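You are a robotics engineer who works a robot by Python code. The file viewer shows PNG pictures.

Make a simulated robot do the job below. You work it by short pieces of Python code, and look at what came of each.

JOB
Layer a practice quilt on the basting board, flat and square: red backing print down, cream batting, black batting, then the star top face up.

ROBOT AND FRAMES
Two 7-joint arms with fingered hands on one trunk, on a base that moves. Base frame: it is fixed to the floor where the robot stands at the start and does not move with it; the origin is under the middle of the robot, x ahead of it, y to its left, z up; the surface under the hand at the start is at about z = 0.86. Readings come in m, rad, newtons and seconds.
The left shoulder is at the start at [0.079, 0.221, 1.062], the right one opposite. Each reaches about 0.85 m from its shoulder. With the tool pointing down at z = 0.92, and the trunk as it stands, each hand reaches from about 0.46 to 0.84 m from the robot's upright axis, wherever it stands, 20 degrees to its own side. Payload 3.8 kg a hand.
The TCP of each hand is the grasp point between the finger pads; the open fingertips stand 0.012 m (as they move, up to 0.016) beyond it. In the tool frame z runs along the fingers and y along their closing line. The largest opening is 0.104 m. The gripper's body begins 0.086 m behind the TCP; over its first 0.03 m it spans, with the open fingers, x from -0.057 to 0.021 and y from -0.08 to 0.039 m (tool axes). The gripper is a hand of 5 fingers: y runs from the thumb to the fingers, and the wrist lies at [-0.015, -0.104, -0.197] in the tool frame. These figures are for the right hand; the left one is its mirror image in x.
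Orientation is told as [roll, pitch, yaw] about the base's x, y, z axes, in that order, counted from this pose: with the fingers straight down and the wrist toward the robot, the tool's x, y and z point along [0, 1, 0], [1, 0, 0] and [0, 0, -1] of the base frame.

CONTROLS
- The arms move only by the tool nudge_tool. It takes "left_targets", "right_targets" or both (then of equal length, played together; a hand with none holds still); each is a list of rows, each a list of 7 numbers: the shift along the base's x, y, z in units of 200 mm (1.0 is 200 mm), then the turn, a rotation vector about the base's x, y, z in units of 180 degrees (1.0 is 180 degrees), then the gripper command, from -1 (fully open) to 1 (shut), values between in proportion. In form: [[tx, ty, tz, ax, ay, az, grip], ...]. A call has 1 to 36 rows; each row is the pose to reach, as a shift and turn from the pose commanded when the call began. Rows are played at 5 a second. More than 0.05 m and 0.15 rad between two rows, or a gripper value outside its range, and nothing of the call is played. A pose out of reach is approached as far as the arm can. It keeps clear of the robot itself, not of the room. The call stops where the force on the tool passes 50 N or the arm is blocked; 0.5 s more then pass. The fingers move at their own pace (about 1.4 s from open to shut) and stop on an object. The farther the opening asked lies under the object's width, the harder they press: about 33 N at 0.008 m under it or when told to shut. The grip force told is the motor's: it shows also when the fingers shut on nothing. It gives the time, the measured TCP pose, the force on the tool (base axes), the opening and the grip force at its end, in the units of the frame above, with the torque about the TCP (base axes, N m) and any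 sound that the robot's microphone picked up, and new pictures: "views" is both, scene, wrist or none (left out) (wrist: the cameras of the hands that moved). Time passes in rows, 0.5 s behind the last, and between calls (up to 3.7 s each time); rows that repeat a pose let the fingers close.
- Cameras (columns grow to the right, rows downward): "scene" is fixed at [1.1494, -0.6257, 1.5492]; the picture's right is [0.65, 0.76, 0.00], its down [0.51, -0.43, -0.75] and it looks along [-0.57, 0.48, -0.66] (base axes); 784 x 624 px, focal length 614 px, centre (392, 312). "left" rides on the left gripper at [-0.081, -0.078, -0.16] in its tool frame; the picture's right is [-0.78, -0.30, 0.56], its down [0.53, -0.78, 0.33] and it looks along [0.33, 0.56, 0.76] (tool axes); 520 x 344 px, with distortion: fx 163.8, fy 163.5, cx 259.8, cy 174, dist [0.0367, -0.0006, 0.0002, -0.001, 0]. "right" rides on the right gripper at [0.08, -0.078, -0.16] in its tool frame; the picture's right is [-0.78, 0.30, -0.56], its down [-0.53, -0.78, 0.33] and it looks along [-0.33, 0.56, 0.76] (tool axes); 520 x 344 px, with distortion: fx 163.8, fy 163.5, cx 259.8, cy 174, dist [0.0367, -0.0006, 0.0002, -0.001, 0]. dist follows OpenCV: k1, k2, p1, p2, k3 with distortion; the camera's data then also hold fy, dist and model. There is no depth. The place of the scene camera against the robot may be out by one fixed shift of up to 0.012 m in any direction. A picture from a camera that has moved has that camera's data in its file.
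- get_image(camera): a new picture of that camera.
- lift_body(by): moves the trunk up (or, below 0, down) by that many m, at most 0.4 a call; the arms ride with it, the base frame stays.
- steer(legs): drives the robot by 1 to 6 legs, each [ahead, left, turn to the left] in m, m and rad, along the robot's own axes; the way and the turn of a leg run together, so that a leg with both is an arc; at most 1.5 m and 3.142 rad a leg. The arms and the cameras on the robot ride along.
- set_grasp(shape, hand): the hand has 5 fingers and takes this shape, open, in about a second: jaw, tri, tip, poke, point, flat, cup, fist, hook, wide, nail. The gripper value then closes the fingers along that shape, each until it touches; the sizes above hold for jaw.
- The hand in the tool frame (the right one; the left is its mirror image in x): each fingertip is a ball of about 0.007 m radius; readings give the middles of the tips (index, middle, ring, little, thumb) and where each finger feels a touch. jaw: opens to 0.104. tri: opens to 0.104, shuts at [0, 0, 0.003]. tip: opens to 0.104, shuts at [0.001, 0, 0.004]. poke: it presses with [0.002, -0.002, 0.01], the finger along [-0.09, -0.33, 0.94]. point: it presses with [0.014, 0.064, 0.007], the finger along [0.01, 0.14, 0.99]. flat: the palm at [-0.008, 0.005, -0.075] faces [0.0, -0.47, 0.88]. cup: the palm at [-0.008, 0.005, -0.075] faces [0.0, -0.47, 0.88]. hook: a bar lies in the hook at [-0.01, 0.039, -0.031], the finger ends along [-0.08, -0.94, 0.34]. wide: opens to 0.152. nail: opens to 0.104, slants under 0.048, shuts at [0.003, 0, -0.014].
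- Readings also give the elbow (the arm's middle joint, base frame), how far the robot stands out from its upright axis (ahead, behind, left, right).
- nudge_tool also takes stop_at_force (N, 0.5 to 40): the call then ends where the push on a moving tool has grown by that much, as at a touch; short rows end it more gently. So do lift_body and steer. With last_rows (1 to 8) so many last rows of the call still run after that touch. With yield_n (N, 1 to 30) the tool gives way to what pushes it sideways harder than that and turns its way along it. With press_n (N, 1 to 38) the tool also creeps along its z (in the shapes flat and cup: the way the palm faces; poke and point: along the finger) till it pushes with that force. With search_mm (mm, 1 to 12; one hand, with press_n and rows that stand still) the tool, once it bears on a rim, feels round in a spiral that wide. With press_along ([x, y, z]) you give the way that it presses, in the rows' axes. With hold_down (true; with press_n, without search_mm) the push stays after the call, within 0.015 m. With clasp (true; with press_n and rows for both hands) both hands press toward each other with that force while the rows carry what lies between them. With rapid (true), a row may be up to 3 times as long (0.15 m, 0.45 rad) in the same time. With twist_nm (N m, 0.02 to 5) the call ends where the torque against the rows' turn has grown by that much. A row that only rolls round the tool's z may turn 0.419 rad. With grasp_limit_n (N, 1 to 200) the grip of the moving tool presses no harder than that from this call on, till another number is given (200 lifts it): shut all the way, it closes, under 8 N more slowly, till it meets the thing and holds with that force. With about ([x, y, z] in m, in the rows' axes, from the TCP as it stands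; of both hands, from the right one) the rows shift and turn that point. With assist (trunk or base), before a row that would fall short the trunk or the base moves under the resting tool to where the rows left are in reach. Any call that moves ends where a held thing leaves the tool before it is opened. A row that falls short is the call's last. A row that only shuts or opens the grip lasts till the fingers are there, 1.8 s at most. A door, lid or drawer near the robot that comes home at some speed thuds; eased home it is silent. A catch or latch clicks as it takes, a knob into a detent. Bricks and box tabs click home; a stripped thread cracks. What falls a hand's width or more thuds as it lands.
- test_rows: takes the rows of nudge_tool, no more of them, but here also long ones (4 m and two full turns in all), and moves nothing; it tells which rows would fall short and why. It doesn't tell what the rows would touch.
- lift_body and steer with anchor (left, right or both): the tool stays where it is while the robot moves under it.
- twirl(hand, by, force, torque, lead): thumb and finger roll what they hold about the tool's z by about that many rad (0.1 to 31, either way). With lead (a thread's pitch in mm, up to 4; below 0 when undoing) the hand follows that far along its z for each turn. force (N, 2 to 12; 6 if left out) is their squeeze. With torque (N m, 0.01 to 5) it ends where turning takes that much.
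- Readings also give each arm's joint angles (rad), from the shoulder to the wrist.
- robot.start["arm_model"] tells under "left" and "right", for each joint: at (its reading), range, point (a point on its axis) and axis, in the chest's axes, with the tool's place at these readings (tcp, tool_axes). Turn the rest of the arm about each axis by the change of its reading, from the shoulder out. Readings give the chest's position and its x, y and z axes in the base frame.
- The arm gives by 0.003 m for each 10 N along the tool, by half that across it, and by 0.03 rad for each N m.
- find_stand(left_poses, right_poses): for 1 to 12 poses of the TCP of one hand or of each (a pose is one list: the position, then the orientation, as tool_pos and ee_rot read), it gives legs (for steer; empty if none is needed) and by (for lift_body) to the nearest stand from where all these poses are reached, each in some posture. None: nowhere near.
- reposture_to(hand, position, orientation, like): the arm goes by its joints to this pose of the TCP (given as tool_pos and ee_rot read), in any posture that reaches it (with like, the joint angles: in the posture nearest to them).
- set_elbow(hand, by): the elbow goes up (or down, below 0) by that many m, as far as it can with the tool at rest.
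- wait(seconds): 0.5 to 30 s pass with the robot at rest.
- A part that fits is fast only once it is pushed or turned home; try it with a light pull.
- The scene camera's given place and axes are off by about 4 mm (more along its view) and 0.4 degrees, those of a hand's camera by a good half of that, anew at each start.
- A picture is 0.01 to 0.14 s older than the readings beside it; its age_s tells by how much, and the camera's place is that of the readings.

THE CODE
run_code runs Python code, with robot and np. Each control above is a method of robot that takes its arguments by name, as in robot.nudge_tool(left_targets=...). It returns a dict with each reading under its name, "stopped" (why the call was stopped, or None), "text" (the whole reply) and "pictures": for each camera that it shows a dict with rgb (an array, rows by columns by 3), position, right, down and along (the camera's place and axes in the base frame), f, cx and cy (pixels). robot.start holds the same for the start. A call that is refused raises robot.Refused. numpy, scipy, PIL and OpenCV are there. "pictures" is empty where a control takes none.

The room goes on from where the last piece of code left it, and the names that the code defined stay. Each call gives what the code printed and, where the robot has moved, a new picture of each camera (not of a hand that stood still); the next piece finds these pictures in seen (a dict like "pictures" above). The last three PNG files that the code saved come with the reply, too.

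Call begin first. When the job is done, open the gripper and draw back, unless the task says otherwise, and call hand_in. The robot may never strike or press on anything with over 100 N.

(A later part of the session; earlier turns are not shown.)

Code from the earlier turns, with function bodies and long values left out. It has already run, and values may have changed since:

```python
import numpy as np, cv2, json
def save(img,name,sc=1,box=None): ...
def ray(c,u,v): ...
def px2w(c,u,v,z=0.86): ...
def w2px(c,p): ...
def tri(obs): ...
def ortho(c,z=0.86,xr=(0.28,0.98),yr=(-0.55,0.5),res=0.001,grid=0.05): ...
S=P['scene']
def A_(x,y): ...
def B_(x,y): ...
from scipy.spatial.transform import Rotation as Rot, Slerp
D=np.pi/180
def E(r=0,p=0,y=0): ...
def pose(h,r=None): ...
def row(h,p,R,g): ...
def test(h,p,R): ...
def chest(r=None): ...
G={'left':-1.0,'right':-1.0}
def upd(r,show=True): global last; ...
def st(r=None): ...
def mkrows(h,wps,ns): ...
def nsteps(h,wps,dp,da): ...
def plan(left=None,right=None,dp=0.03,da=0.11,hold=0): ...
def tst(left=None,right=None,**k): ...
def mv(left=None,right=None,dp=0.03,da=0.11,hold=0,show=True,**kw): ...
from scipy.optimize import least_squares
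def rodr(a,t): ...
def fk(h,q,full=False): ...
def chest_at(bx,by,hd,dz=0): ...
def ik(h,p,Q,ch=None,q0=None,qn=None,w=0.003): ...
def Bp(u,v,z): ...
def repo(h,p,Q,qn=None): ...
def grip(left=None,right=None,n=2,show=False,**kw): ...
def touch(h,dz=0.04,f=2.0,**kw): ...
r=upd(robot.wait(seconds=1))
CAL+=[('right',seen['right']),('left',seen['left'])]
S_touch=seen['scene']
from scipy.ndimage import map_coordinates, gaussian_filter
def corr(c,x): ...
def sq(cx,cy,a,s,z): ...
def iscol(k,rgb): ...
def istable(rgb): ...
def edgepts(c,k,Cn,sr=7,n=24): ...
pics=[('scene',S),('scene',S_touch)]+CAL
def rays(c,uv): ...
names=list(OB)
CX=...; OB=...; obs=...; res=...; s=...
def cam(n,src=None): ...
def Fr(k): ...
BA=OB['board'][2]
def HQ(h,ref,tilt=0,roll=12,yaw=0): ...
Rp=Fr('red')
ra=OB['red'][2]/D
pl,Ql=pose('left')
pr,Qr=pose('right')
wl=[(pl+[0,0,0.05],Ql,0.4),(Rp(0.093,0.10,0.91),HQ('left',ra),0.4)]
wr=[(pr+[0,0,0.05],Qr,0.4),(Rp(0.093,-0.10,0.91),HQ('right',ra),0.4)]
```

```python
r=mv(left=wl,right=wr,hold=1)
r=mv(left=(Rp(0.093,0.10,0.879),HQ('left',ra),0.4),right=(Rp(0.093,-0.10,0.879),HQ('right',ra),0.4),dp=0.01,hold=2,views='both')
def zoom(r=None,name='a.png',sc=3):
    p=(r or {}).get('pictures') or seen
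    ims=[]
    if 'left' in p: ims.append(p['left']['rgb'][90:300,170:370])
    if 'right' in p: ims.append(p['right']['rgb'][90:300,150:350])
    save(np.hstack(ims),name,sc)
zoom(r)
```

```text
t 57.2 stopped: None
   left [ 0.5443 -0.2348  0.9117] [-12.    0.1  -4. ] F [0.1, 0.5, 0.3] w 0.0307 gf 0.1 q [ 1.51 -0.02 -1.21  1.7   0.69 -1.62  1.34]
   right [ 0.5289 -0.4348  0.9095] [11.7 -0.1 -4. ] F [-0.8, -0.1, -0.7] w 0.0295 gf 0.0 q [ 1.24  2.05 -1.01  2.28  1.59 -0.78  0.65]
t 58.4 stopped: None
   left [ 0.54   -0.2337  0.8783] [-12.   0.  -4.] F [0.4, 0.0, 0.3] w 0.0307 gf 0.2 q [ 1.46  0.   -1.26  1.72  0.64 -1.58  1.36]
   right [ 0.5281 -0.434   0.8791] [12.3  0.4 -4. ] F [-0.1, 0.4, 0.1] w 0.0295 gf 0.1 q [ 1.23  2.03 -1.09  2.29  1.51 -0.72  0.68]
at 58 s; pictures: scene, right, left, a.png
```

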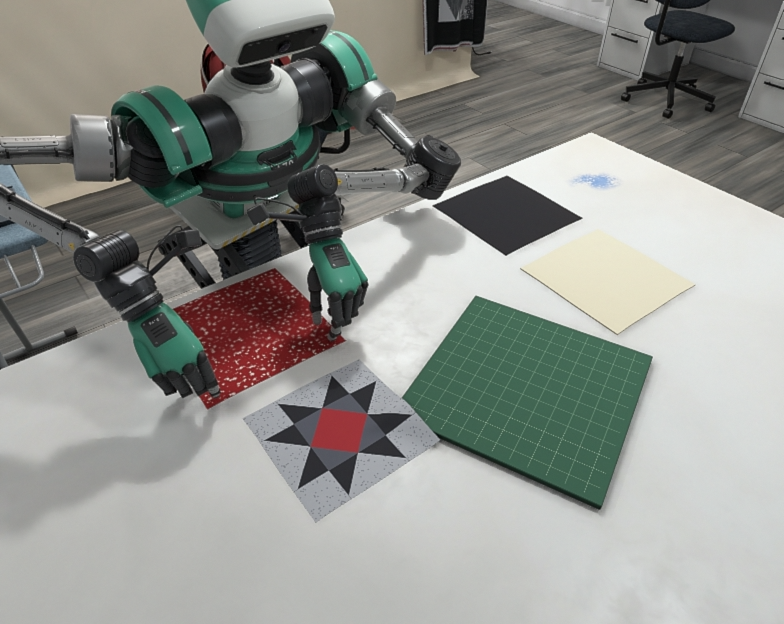

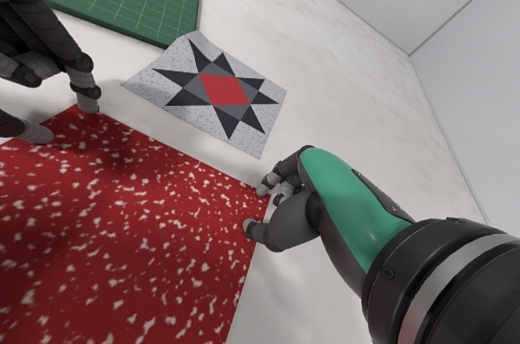

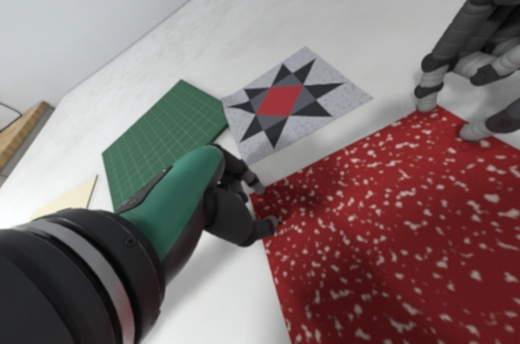

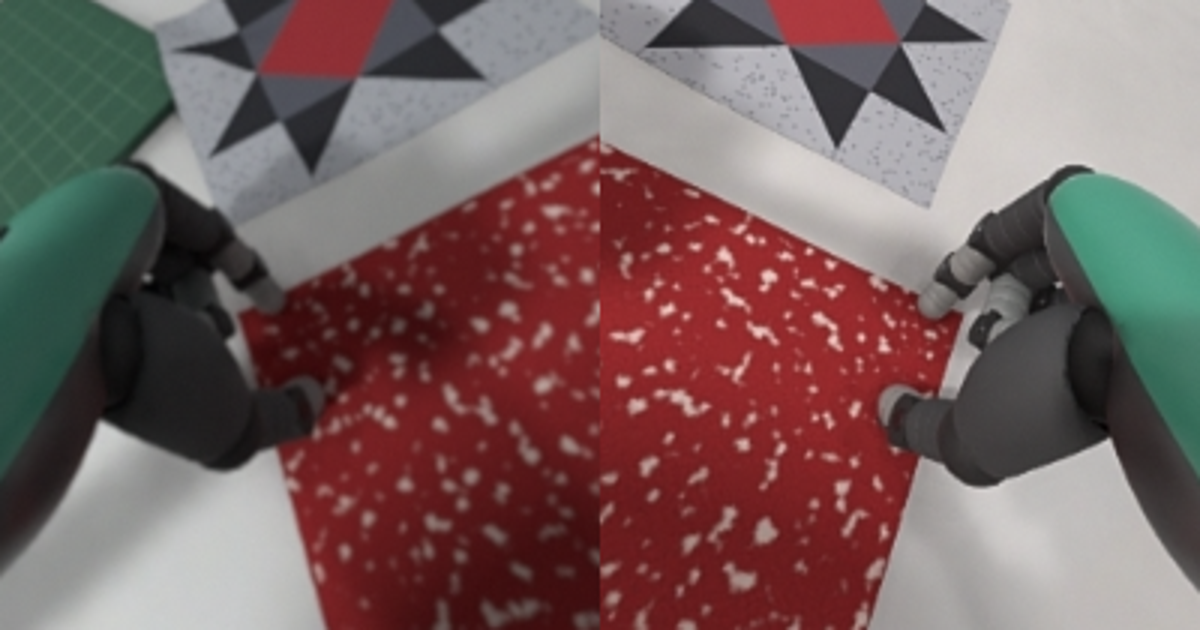

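```python
def feel(r):
    for h in ('left','right'):
        if h+'_fingertips' in r: print('  ',h,'idx',r[h+'_fingertips'][0],'th',r[h+'_fingertips'][4],'touch',r.get(h+'_touch'),'mean',r.get(h+'_mean force'))
r=grip(left=0.4,right=0.4,n=8,show=True,press_n=3,press_along=[0,0,-1]);feel(r)
print([l for l in r['text'].split('\n') if 'press' in l])
```

```text
t 60.2 stopped: None
   left [ 0.5398 -0.2324  0.8728] [-12.1   0.1  -4. ] F [-0.4, 0.8, 3.0] w 0.0308 gf 0.0 q [ 1.44  0.   -1.27  1.72  0.63 -1.57  1.36]
   right [ 0.5281 -0.4335  0.8716] [12.1  0.1 -4.1] F [-0.5, -0.4, 4.6] w 0.0298 gf 0.1 q [ 1.22  2.03 -1.11  2.29  1.48 -0.7   0.7 ]
   left idx [-0.001, 0.0224, 0.0043] th [0.0003, -0.023, 0.0023] touch None mean [0.01, 0.13, 1.19]
   right idx [0.0001, 0.0226, 0.0044] th [-0.0004, -0.0243, 0.0034] touch [None, None, None, None, [-0.0063, -0.026, 0.0121]] mean [0.3, 0.07, 0.79]
[]
at 60 s; pictures: scene, right, left
```

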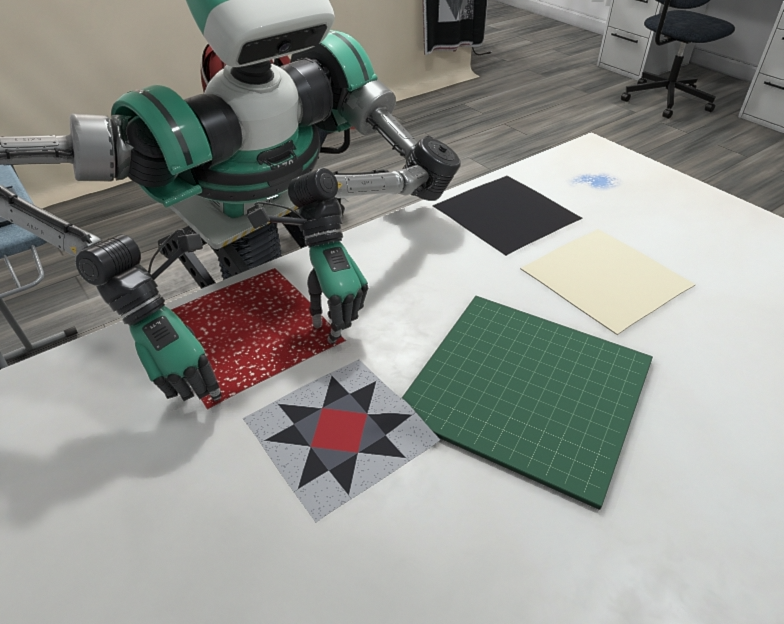

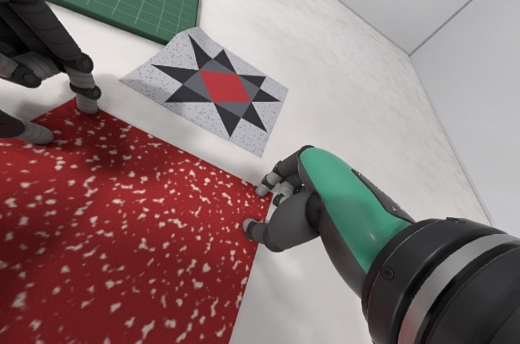

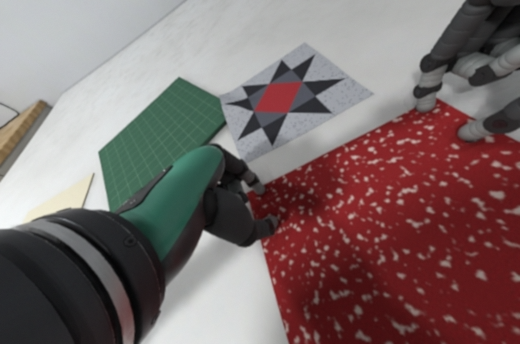

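```python
rows=[[0,0,0,0,0,0,g] for g in (0.4,0.4,0.5,0.6,0.7,0.8,0.9,1,1,1)]
r=upd(robot.nudge_tool(left_targets=rows,right_targets=rows,press_n=3,press_along=[0,0,-1],grasp_limit_n=10,views='both'));G['left']=G['right']=1.0;feel(r)
zoom(r)
```

```text
t 61.8 stopped: stopped in row 4 (left hand): the held thing left the tool; the commanded pose is now the measured one
   left [ 0.5387 -0.2329  0.8712] [-12.    0.1  -4. ] F [-0.8, -0.1, -0.3] w 0.0151 gf 9.5 q [ 1.44  0.   -1.27  1.72  0.63 -1.57  1.37]
   right [ 0.5275 -0.4352  0.8717] [12.2  0.1 -4.1] F [-0.2, 0.6, 1.3] w 0.0146 gf 10.2 q [ 1.22  2.03 -1.11  2.29  1.48 -0.7   0.7 ]
   left idx [-0.0007, 0.0077, 0.0019] th [-0.0015, -0.0087, 0.0011] touch None mean [-0.17, 0.25, 2.07]
   right idx [0.0018, 0.007, 0.0014] th [0.001, -0.0079, 0.001] touch None mean [0.39, 0.21, 2.24]
at 62 s; pictures: scene, right, left, a.png
```

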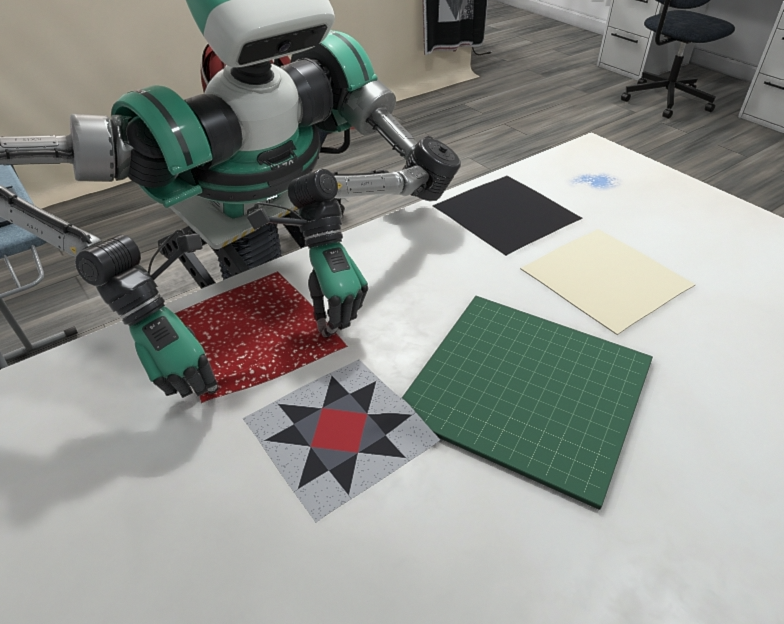

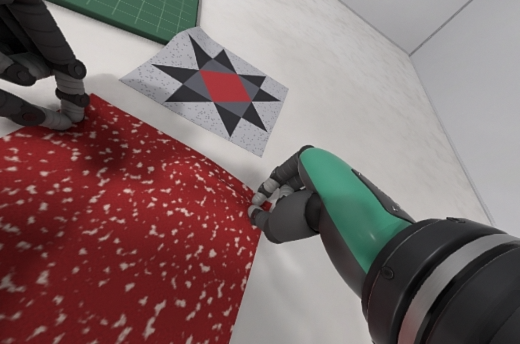

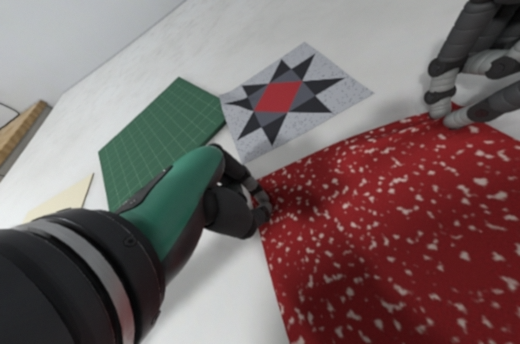

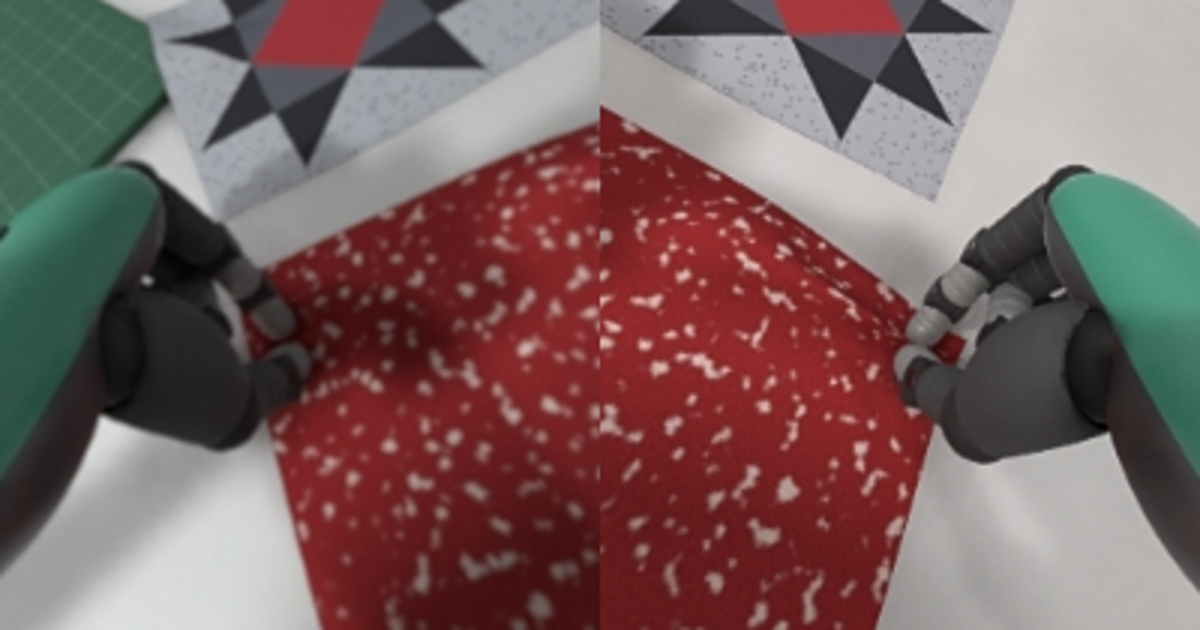

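```python
r=upd(robot.wait(seconds=0.5));feel(r);print(r['text'])
save(seen['scene']['rgb'],'a.png',4,(130,250,380,430))
save(seen['right']['rgb'],'b.png',4,(0,60,320,290))
save(seen['left']['rgb'],'c.png',4,(200,60,520,290))
```

```text
t 62.4 stopped: None
   left [ 0.5407 -0.2338  0.8721] [-12.   0.  -4.] F [1.1, 0.8, 3.3] w 0.0193 gf 0.1 q [ 1.44  0.   -1.27  1.72  0.63 -1.57  1.37]
   right [ 0.5273 -0.4352  0.8712] [12.1  0.2 -4.1] F [-0.1, 0.2, 1.0] w 0.0104 gf 1.3 q [ 1.22  2.03 -1.11  2.29  1.48 -0.7   0.7 ]
   left idx [0.0008, 0.0156, 0.004] th [0.0001, -0.0158, 0.0024] touch None mean [0.06, 0.4, 1.69]
   right idx [0.0025, 0.0081, 0.003] th [0.0005, -0.009, 0.0023] touch [None, None, None, None, [-0.0053, -0.0104, 0.0097]] mean [-0.02, -0.36, 1.78]
time_s: 62.4
left_tool_pos: [0.5407, -0.2338, 0.8721]
left_ee_rot: [-0.209, 0.0, -0.069]
left_wrist_force: [1.1, 0.8, 3.3]
left_mean force: [0.06, 0.4, 1.69]
left_wrist_torque: [0.0, 0.05, -0.01]
left_grip_width: 0.0193
left_gripper_force: 0.1
left_shape: tip
left_fingertips: [[0.0008, 0.0156, 0.004], [0.0081, -0.0039, -0.0493], [0.0247, -0.0078, -0.0554], [0.0355, -0.008, -0.0622], [0.0001, -0.0158, 0.0024]]
left_joint angles: [1.445, 0.005, -1.269, 1.719, 0.63, -1.573, 1.367]
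left_elbow: [0.38, 0.1392, 0.9637]
right_tool_pos: [0.5273, -0.4352, 0.8712]
right_ee_rot: [0.212, 0.003, -0.071]
right_wrist_force: [-0.1, 0.2, 1.0]
right_mean force: [-0.02, -0.36, 1.78]
right_wrist_torque: [-0.01, -0.02, 0.01]
right_grip_width: 0.0104
right_gripper_force: 1.3
right_shape: tip
right_fingertips: [[0.0025, 0.0081, 0.003], [-0.0082, -0.0031, -0.0566], [-0.0252, -0.005, -0.0641], [-0.0364, -0.0063, -0.069], [0.0005, -0.009, 0.0023]]
right_touch: [-, -, -, -, [-0.0053, -0.0104, 0.0097]]
right_joint angles: [1.216, 2.028, -1.11, 2.288, 1.484, -0.695, 0.698]
right_elbow: [0.1163, -0.5906, 1.1317]
trunk travel left (down, up): [-0.15, 0.306]
robot x, y, heading: [0.0526, -0.0995, 0.129]
stands out: [0.514, 0.362, 0.347, 0.562]
chest position: [0.0942, -0.0946, 1.0713]
chest axes: [[0.962, 0.1255, -0.2426], [-0.1293, 0.9916, 0.0], [0.2405, 0.0314, 0.9701]]
at 63 s; pictures: scene, left, a.png, b.png, c.png
```

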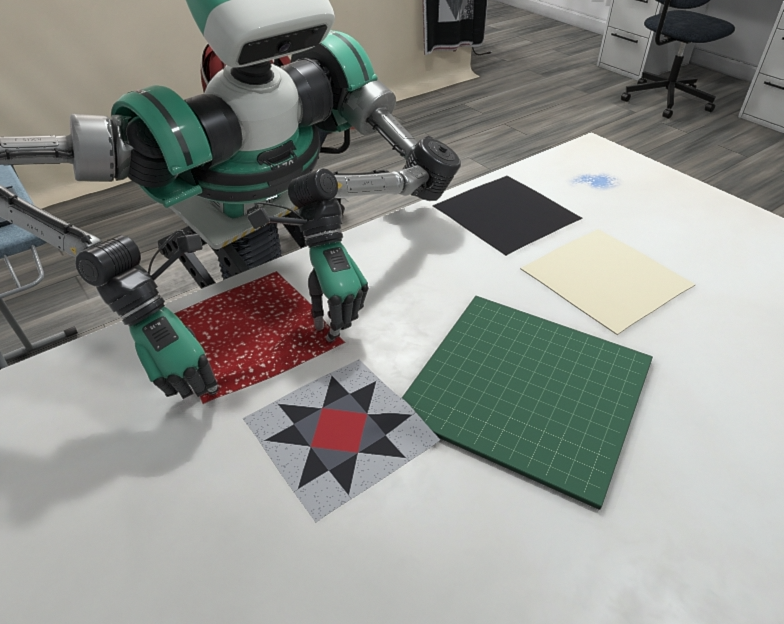

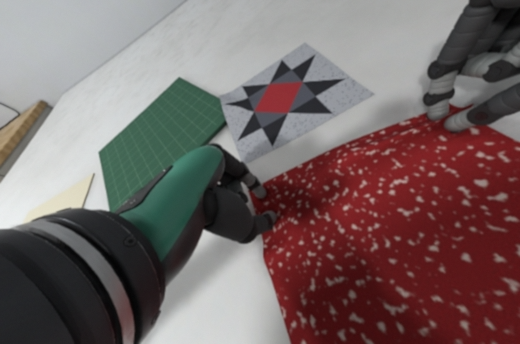

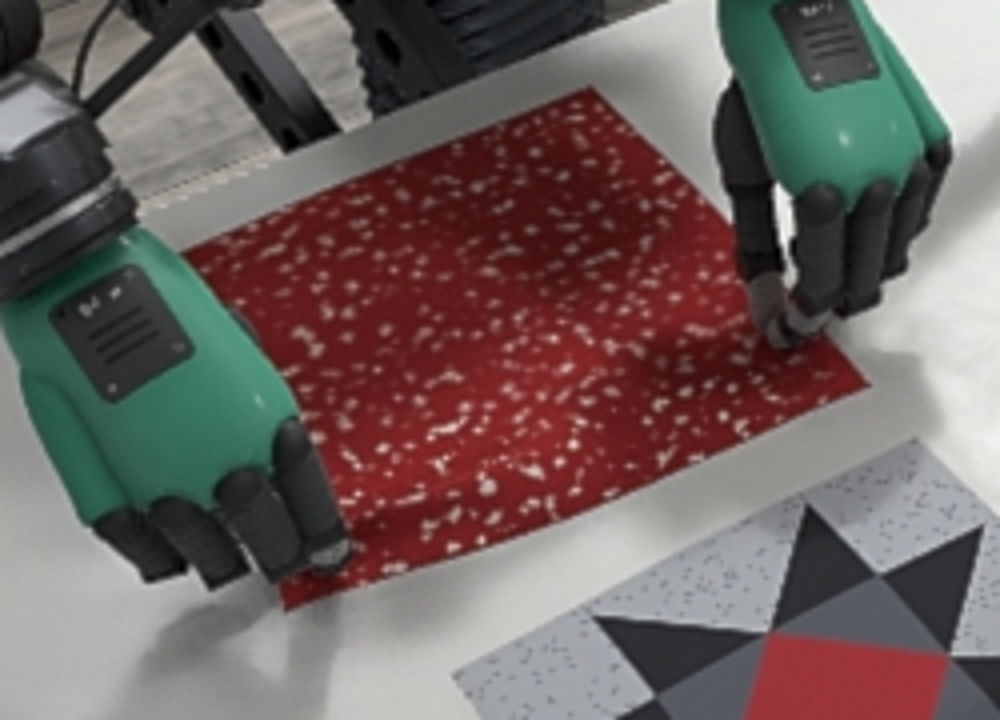

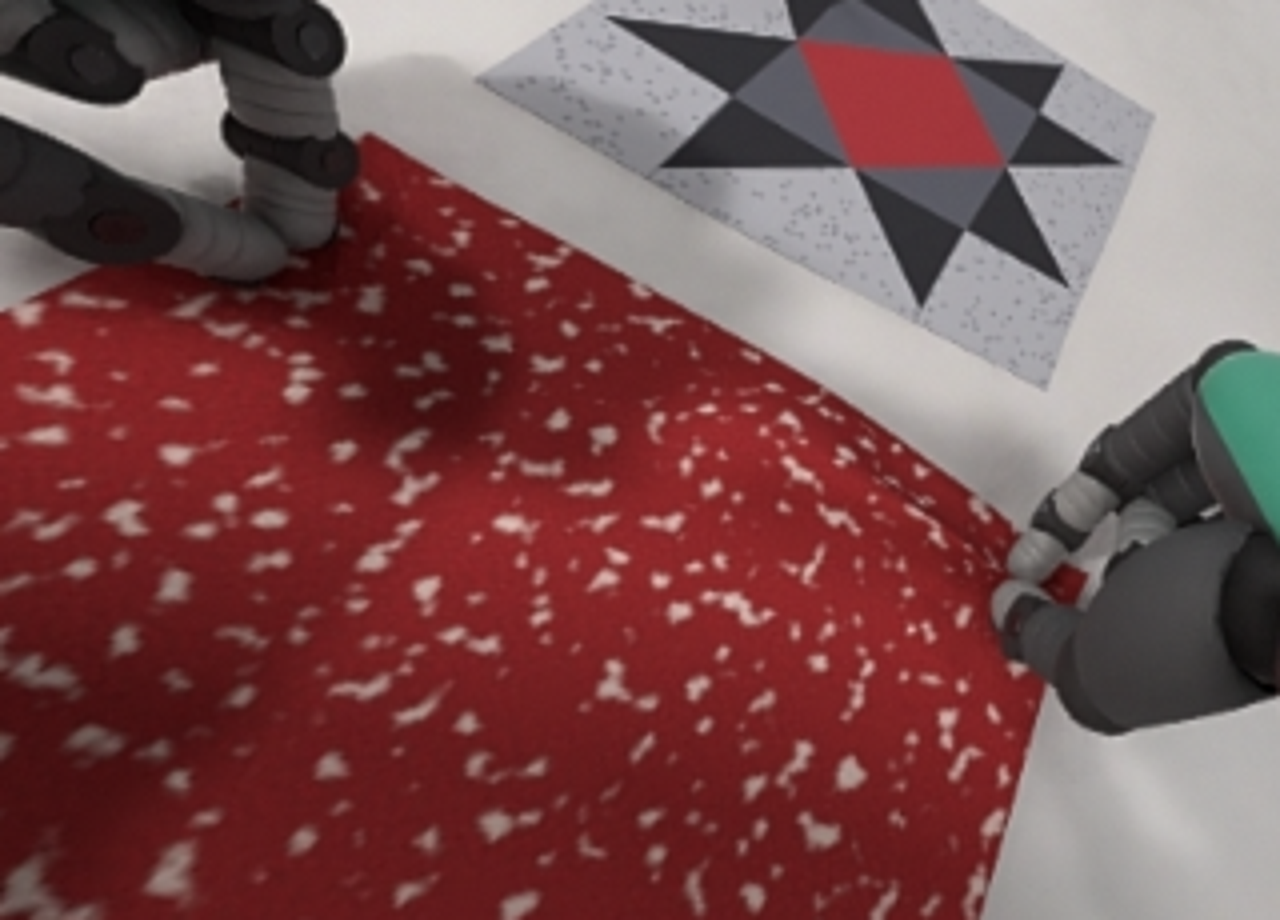

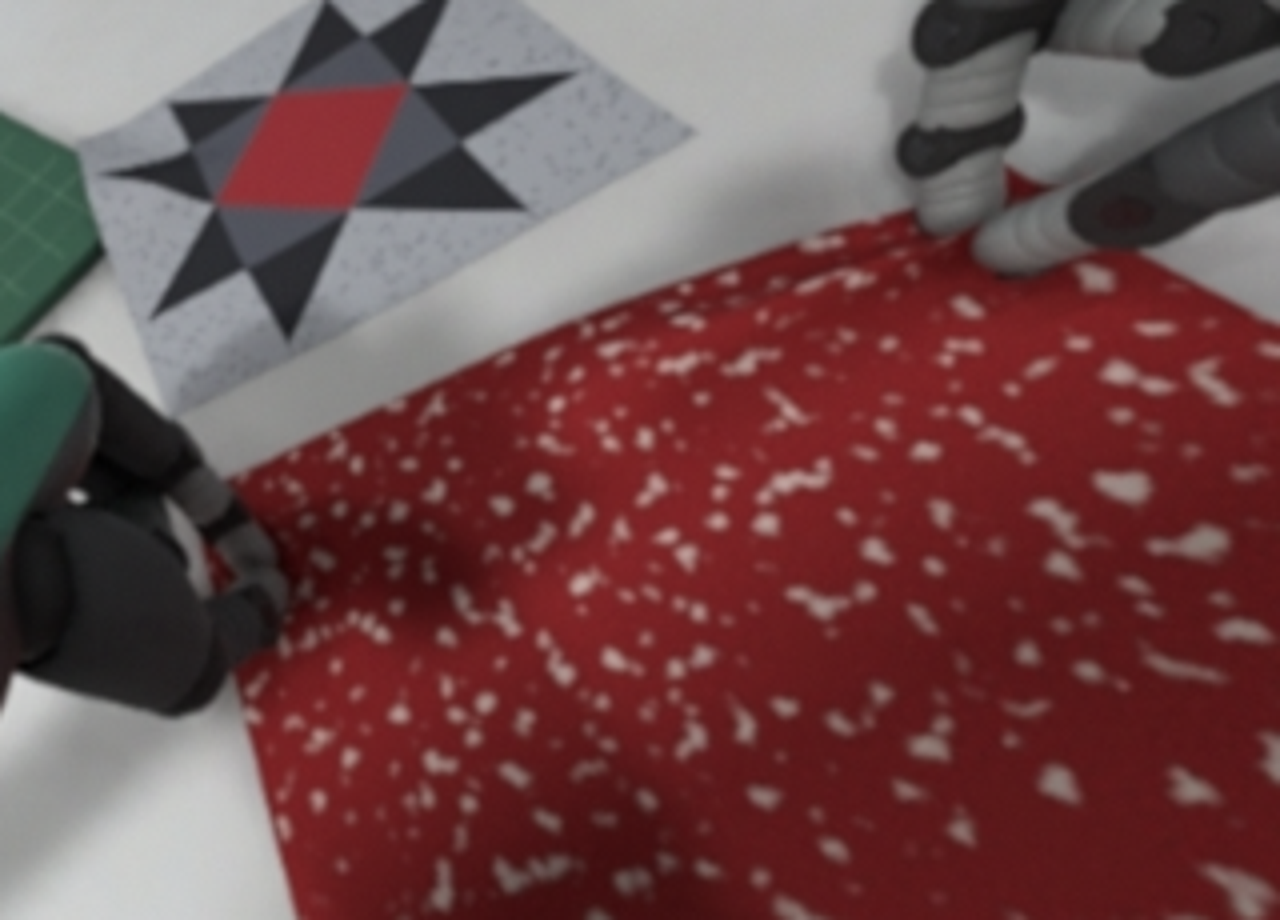

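```python
G['left']=0.6
r=grip(right=1,n=3,show=True);feel(r)
pl,Ql=pose('left');pr,Qr=pose('right')
r=mv(left=(pl+[0,0,0.02],Ql,0.6),right=(pr+[0,0,0.02],Qr,1),dp=0.005,hold=1,views='both');feel(r)
def look3(r=None):
    p=(r or {}).get('pictures') or seen
    if 'right' in p: save(p['right']['rgb'],'b.png',3,(0,40,340,320))
    if 'left' in p: save(p['left']['rgb'],'c.png',3,(180,40,520,320))
look3(r)
```

```text
t 64.1 stopped: None
   left [ 0.5395 -0.233   0.8742] [-12.1   0.1  -4. ] F [-0.3, 0.3, 4.1] w 0.0207 gf 0.1 q [ 1.45  0.   -1.27  1.72  0.63 -1.57  1.36]
   right [ 0.5272 -0.4351  0.8714] [12.2  0.3 -3.9] F [-0.6, 0.0, 1.2] w 0.007 gf 4.3 q [ 1.22  2.03 -1.11  2.29  1.48 -0.7   0.7 ]
   left idx [0.0001, 0.0178, 0.0045] th [0.0003, -0.0187, 0.004] touch None mean [0.24, -0.22, 3.3]
   right idx [0.0023, 0.0074, 0.0031] th [0.0012, -0.0072, 0.0027] touch [None, None, None, None, [-0.0045, -0.011, 0.0119]] mean [0.0, -0.22, 1.0]
t 65.8 stopped: None
   left [ 0.5407 -0.2343  0.8894] [-12.    0.1  -4. ] F [0.6, -0.4, 0.7] w 0.0241 gf 0.1 q [ 1.47 -0.01 -1.24  1.71  0.65 -1.61  1.35]
   right [ 0.529 -0.434  0.891] [12.1  0.1 -4. ] F [-0.2, 0.0, 0.7] w 0.0024 gf 7.4 q [ 1.24  2.04 -1.06  2.29  1.55 -0.74  0.67]
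   left idx [0.0001, 0.0178, 0.0045] th [0.0005, -0.0196, 0.0031] touch None mean None
   right idx [0.0013, 0.0056, 0.0032] th [0.0002, -0.0078, 0.0028] touch None mean None
at 66 s; pictures: scene, right, left, b.png, c.png
```

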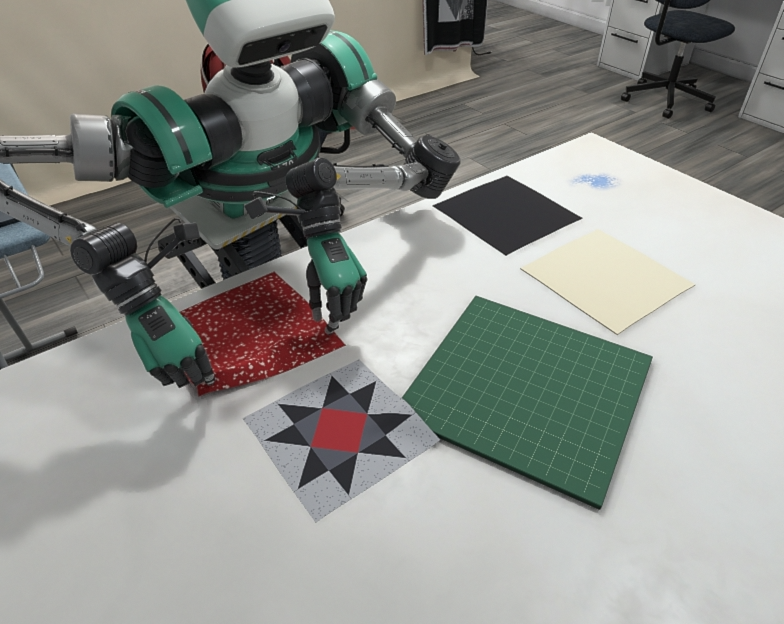

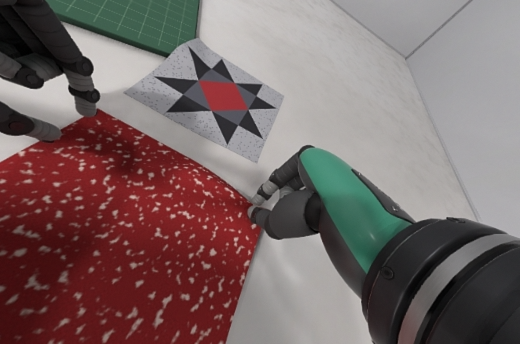

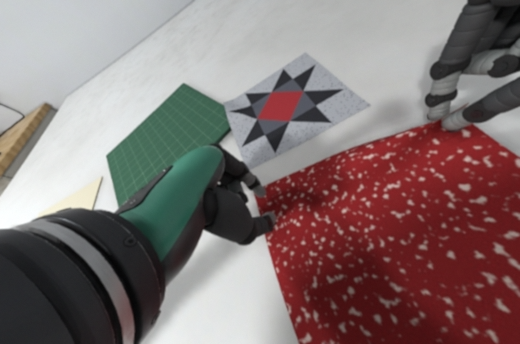

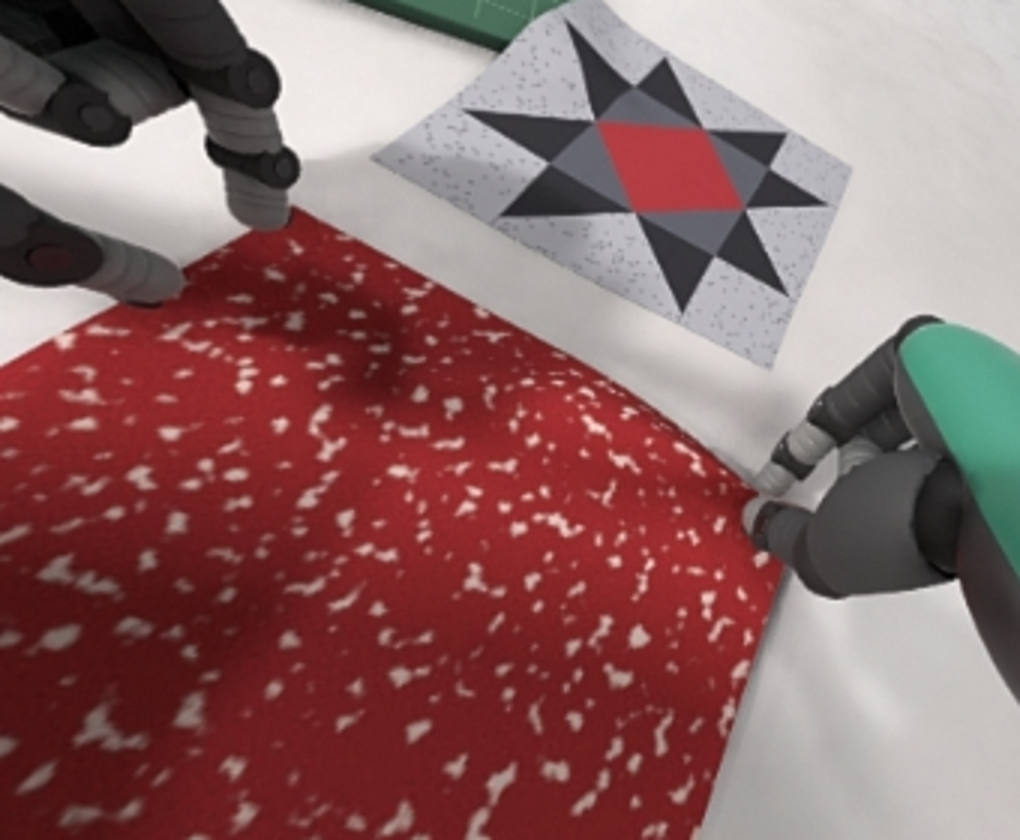

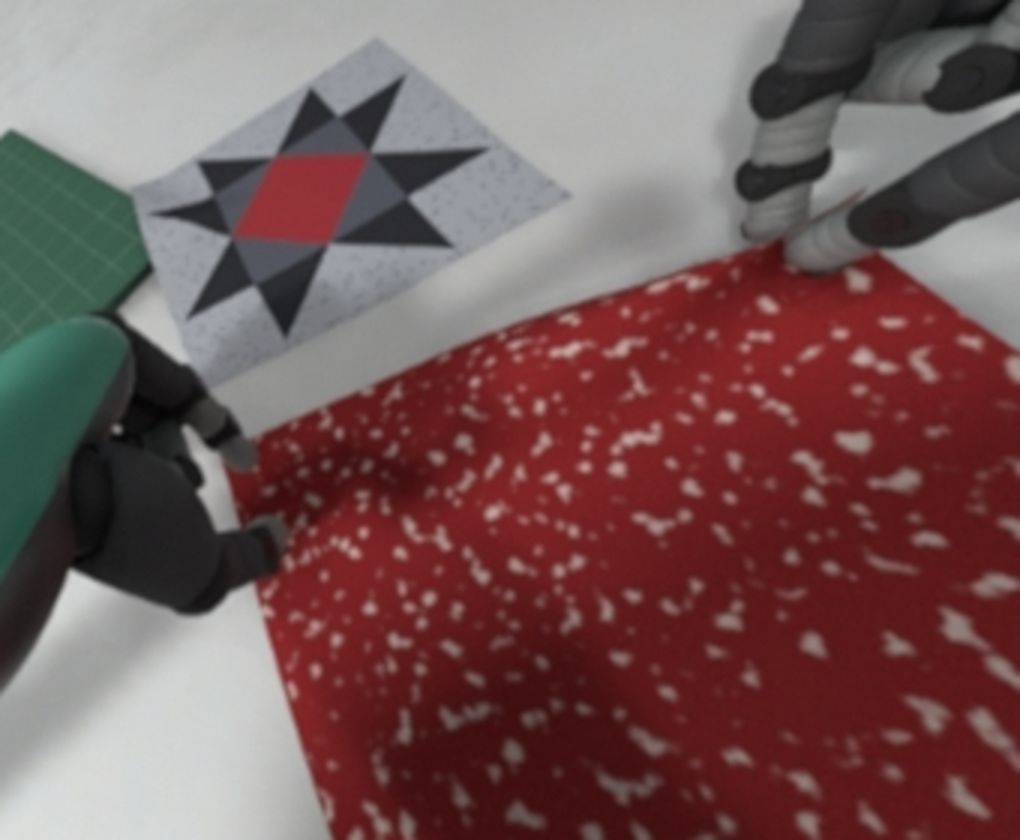

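```python
def ov(n='scene',z=0.861,xr=(0.28,0.62),yr=(-0.5,-0.16),res=0.0004,name='a.png',grid=0.02,src=None):
    im=ortho(cam(n,src),z,xr,yr,res,grid);save(im,name);return im
ov();ov('right',name='b.png');
```

```text
at 66 s; pictures: a.png, b.png
```

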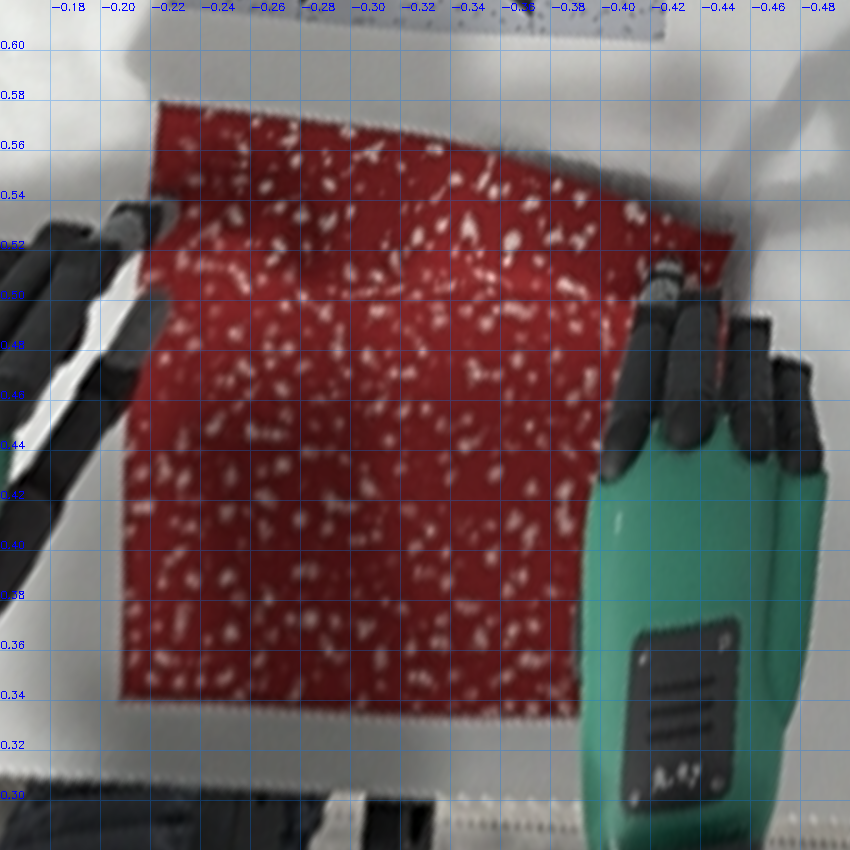

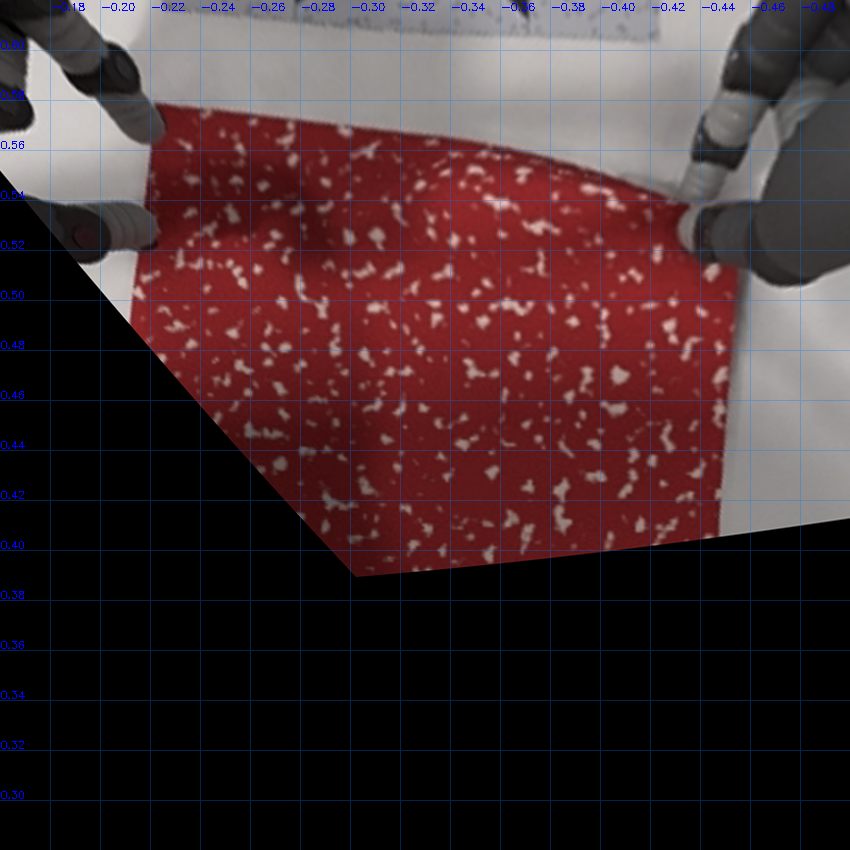

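```python
r=mv(left=[([0.551,-0.241,0.885],HQ('left',ra),0.4),([0.551,-0.241,0.876],HQ('left',ra),0.4)],dp=0.005,hold=2)
r=grip(left=0.4,n=8,show=True,press_n=3,press_along=[0,0,-1]);feel(r)
r=grip(left=1,n=5,show=True,press_n=3,press_along=[0,0,-1],grasp_limit_n=10);feel(r)
r=upd(robot.wait(seconds=2));feel(r)
pl,Ql=pose('left')
r=mv(left=(pl+[0,0,0.02],Ql,1),dp=0.005,hold=1,views='both');feel(r)
r['pictures'].update(robot.get_image(camera='right')['pictures'])
look3(r)
```

```text
t 67.3 stopped: None
   left [ 0.5499 -0.2383  0.8772] [-12.   0.  -4.] F [0.6, 0.2, -0.2] w 0.0334 gf 0.1 q [ 1.46 -0.03 -1.25  1.66  0.63 -1.56  1.34]
   right [ 0.529  -0.4339  0.891 ] [12.2  0.3 -4. ] F [0.7, 0.0, -0.3] w 0.0004 gf 9.8 q [ 1.24  2.04 -1.06  2.29  1.55 -0.74  0.67]
t 69.6 stopped: None
   left [ 0.5502 -0.2401  0.8715] [-12.   0.  -4.] F [-0.6, 0.2, 1.2] w 0.0212 gf 1.9 q [ 1.44 -0.02 -1.26  1.66  0.62 -1.55  1.34]
   right [ 0.5288 -0.4339  0.8911] [12.2  0.3 -4. ] F [0.3, 0.8, 0.0] w 0.0 gf 9.9 q [ 1.24  2.04 -1.06  2.29  1.55 -0.74  0.67]
   left idx [-0.0018, 0.0125, 0.0029] th [-0.0002, -0.0133, 0.0009] touch None mean [0.13, 0.14, 0.7]
   right idx [0.0018, 0.0055, 0.004] th [0.0002, -0.0078, 0.0028] touch None mean [-0.11, 0.09, 0.05]
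t 71.7 stopped: None
   left [ 0.5505 -0.2403  0.8712] [-12.1   0.   -4. ] F [-1.7, -1.5, 3.6] w 0.011 gf 10.1 q [ 1.44 -0.02 -1.26  1.66  0.62 -1.55  1.34]
   right [ 0.5288 -0.4339  0.891 ] [12.2  0.3 -4. ] F [0.9, 1.3, 1.6] w 0.0 gf 10.2 q [ 1.24  2.04 -1.06  2.29  1.54 -0.74  0.67]
   left idx [-0.0023, 0.0069, 0.0028] th [-0.0012, -0.0075, 0.0008] touch None mean [-0.03, -0.39, 3.27]
   right idx [0.0018, 0.0055, 0.004] th [0.0002, -0.0078, 0.0028] touch None mean [0.19, -0.3, -0.26]
t 73.7 stopped: None
   left [ 0.5505 -0.2403  0.8712] [-12.1   0.   -4. ] F [-0.2, -0.9, 3.8] w 0.011 gf 10.3 q [ 1.44 -0.02 -1.26  1.66  0.62 -1.55  1.34]
   right [ 0.5288 -0.4339  0.8911] [12.2  0.3 -4. ] F [0.8, 0.3, -0.4] w 0.0 gf 9.6 q [ 1.24  2.04 -1.06  2.29  1.54 -0.74  0.67]
   left idx [-0.0023, 0.0069, 0.0028] th [-0.0012, -0.0075, 0.0008] touch None mean [-0.1, -0.15, 3.35]
   right idx [0.0018, 0.0055, 0.004] th [0.0002, -0.0078, 0.0028] touch None mean [-0.05, -0.07, 0.02]
t 75.0 stopped: None
   left [ 0.551  -0.2401  0.8896] [-12.   0.  -4.] F [0.4, 0.0, 0.0] w 0.011 gf 9.2 q [ 1.51 -0.02 -1.27  1.66  0.69 -1.56  1.36]
   right [ 0.529  -0.434   0.8912] [12.2  0.2 -4. ] F [0.3, 0.1, 0.3] w 0.0 gf 10.4 q [ 1.24  2.04 -1.06  2.29  1.55 -0.74  0.67]
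   left idx [-0.0023, 0.0069, 0.0028] th [-0.0012, -0.0075, 0.0008] touch None mean None
   right idx [0.0018, 0.0055, 0.004] th [0.0002, -0.0078, 0.0028] touch None mean None
at 76 s; pictures: scene, left, b.png, c.png
```

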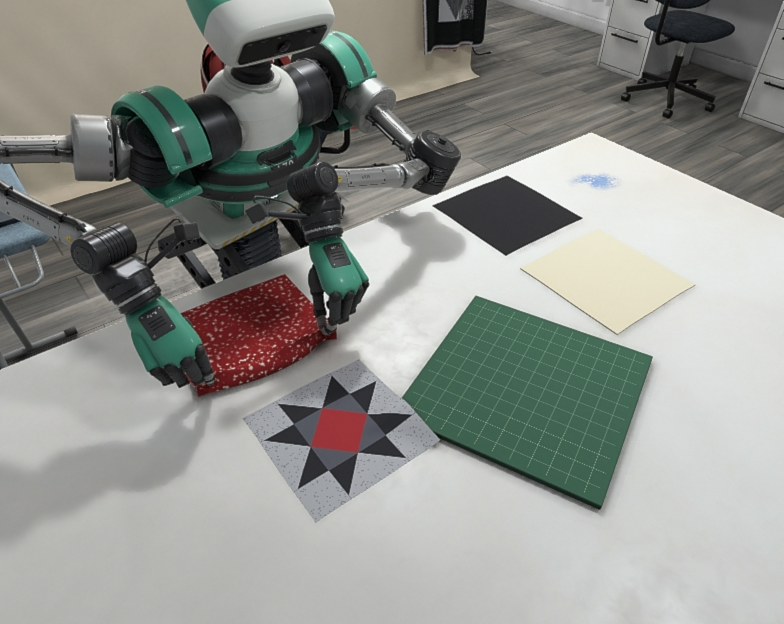

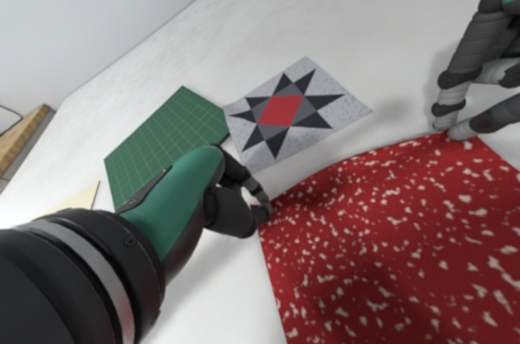

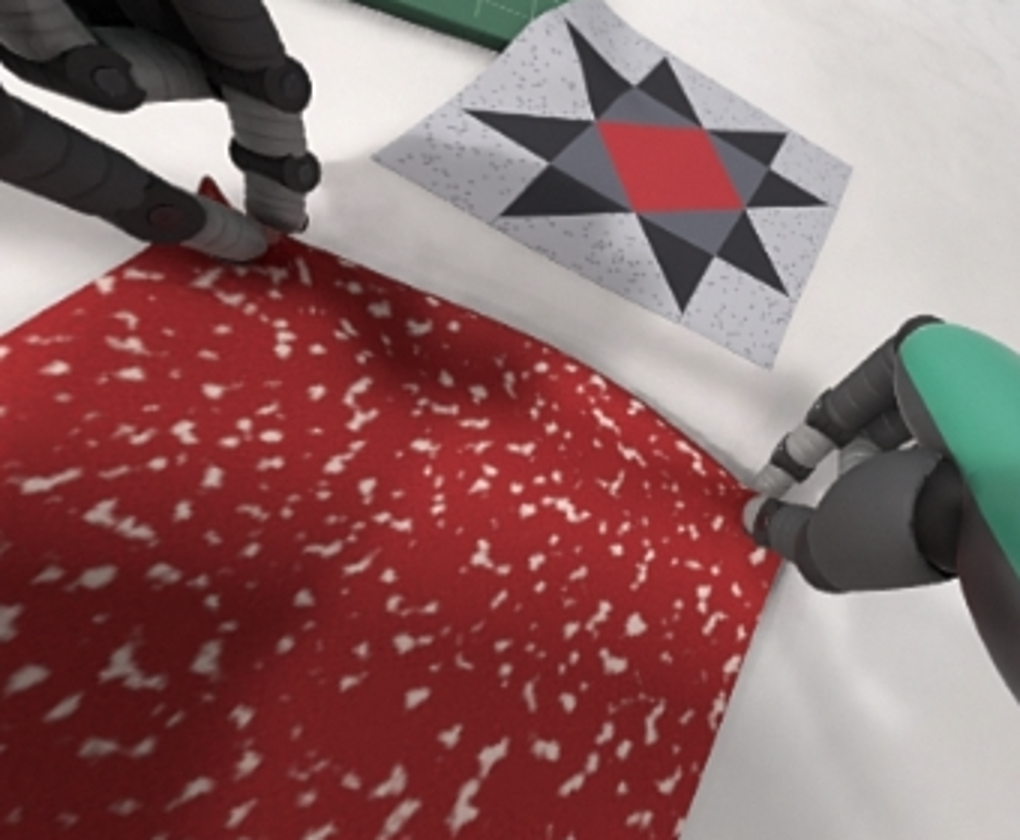

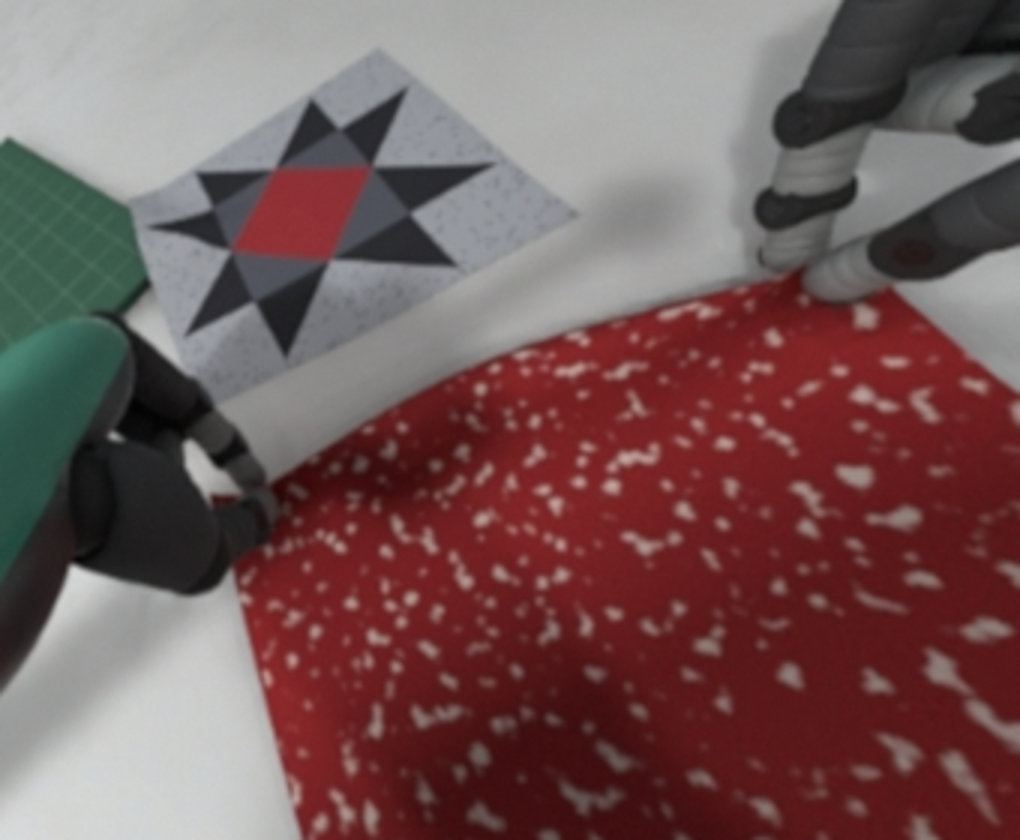

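```python
def two(c,ang,tilt,span,roll=12,g=None,yaw=0):
    c=np.array(c,float);v=np.array([-np.sin(ang*D),np.cos(ang*D),0])
    return (c+v*span/2,HQ('left',ang,tilt,roll,yaw),g),(c-v*span/2,HQ('right',ang,tilt,roll,yaw),g)
def both(ws):
    return dict(left=[w[0] for w in ws],right=[w[1] for w in ws])
ws=[two([0.535,-0.335,0.95],-4,0,0.196),two([0.54,-0.32,1.04],0,10,0.196),two([0.56,-0.29,1.125],4,25,0.196)]
print(tst(**both(ws),dp=0.012))
```

```text
every row is in reach
at 80 s; pictures: scene
```

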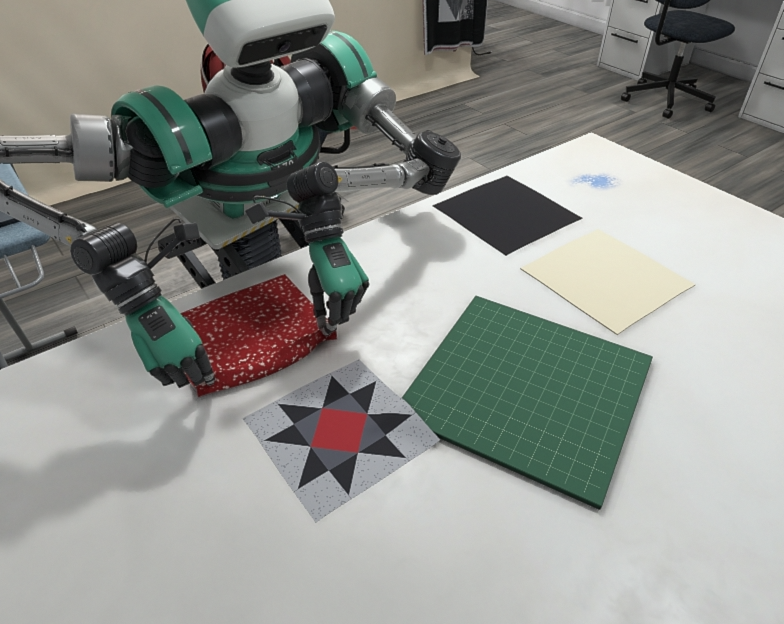

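```python
r=mv(**both(ws[:1]),dp=0.008,hold=1,views='scene');save(r['pictures']['scene']['rgb'],'a.png',3,(100,180,420,430))
if r['stopped'] is None:
    r=mv(**both(ws[1:]),dp=0.012,hold=2)
```

```text
t 82.9 stopped: None
   left [ 0.5417 -0.2362  0.9506] [-12.    0.1  -4. ] F [0.6, 0.0, 0.8] w 0.0109 gf 9.8 q [ 1.66 -0.03 -1.22  1.67  0.83 -1.63  1.38]
   right [ 0.5265 -0.4334  0.9499] [12.1  0.2 -4. ] F [0.6, 0.2, 0.1] w 0.0 gf 9.9 q [ 1.3   2.05 -0.91  2.26  1.7  -0.91  0.62]
t 87.5 stopped: None
   left [ 0.5531 -0.1938  1.1232] [-12.1 -25.    4.1] F [-0.2, 0.2, -0.5] w 0.0109 gf 10.1 q [ 2.11  0.1  -1.24  1.8   0.84 -1.68  1.54]
   right [ 0.5666 -0.3865  1.1247] [ 11.8 -25.4   4.2] F [-0.4, -0.6, -0.1] w 0.0 gf 9.8 q [ 1.46  1.9  -0.63  2.2   1.68 -0.92  0.59]
at 88 s; pictures: scene, right, left, a.png
```

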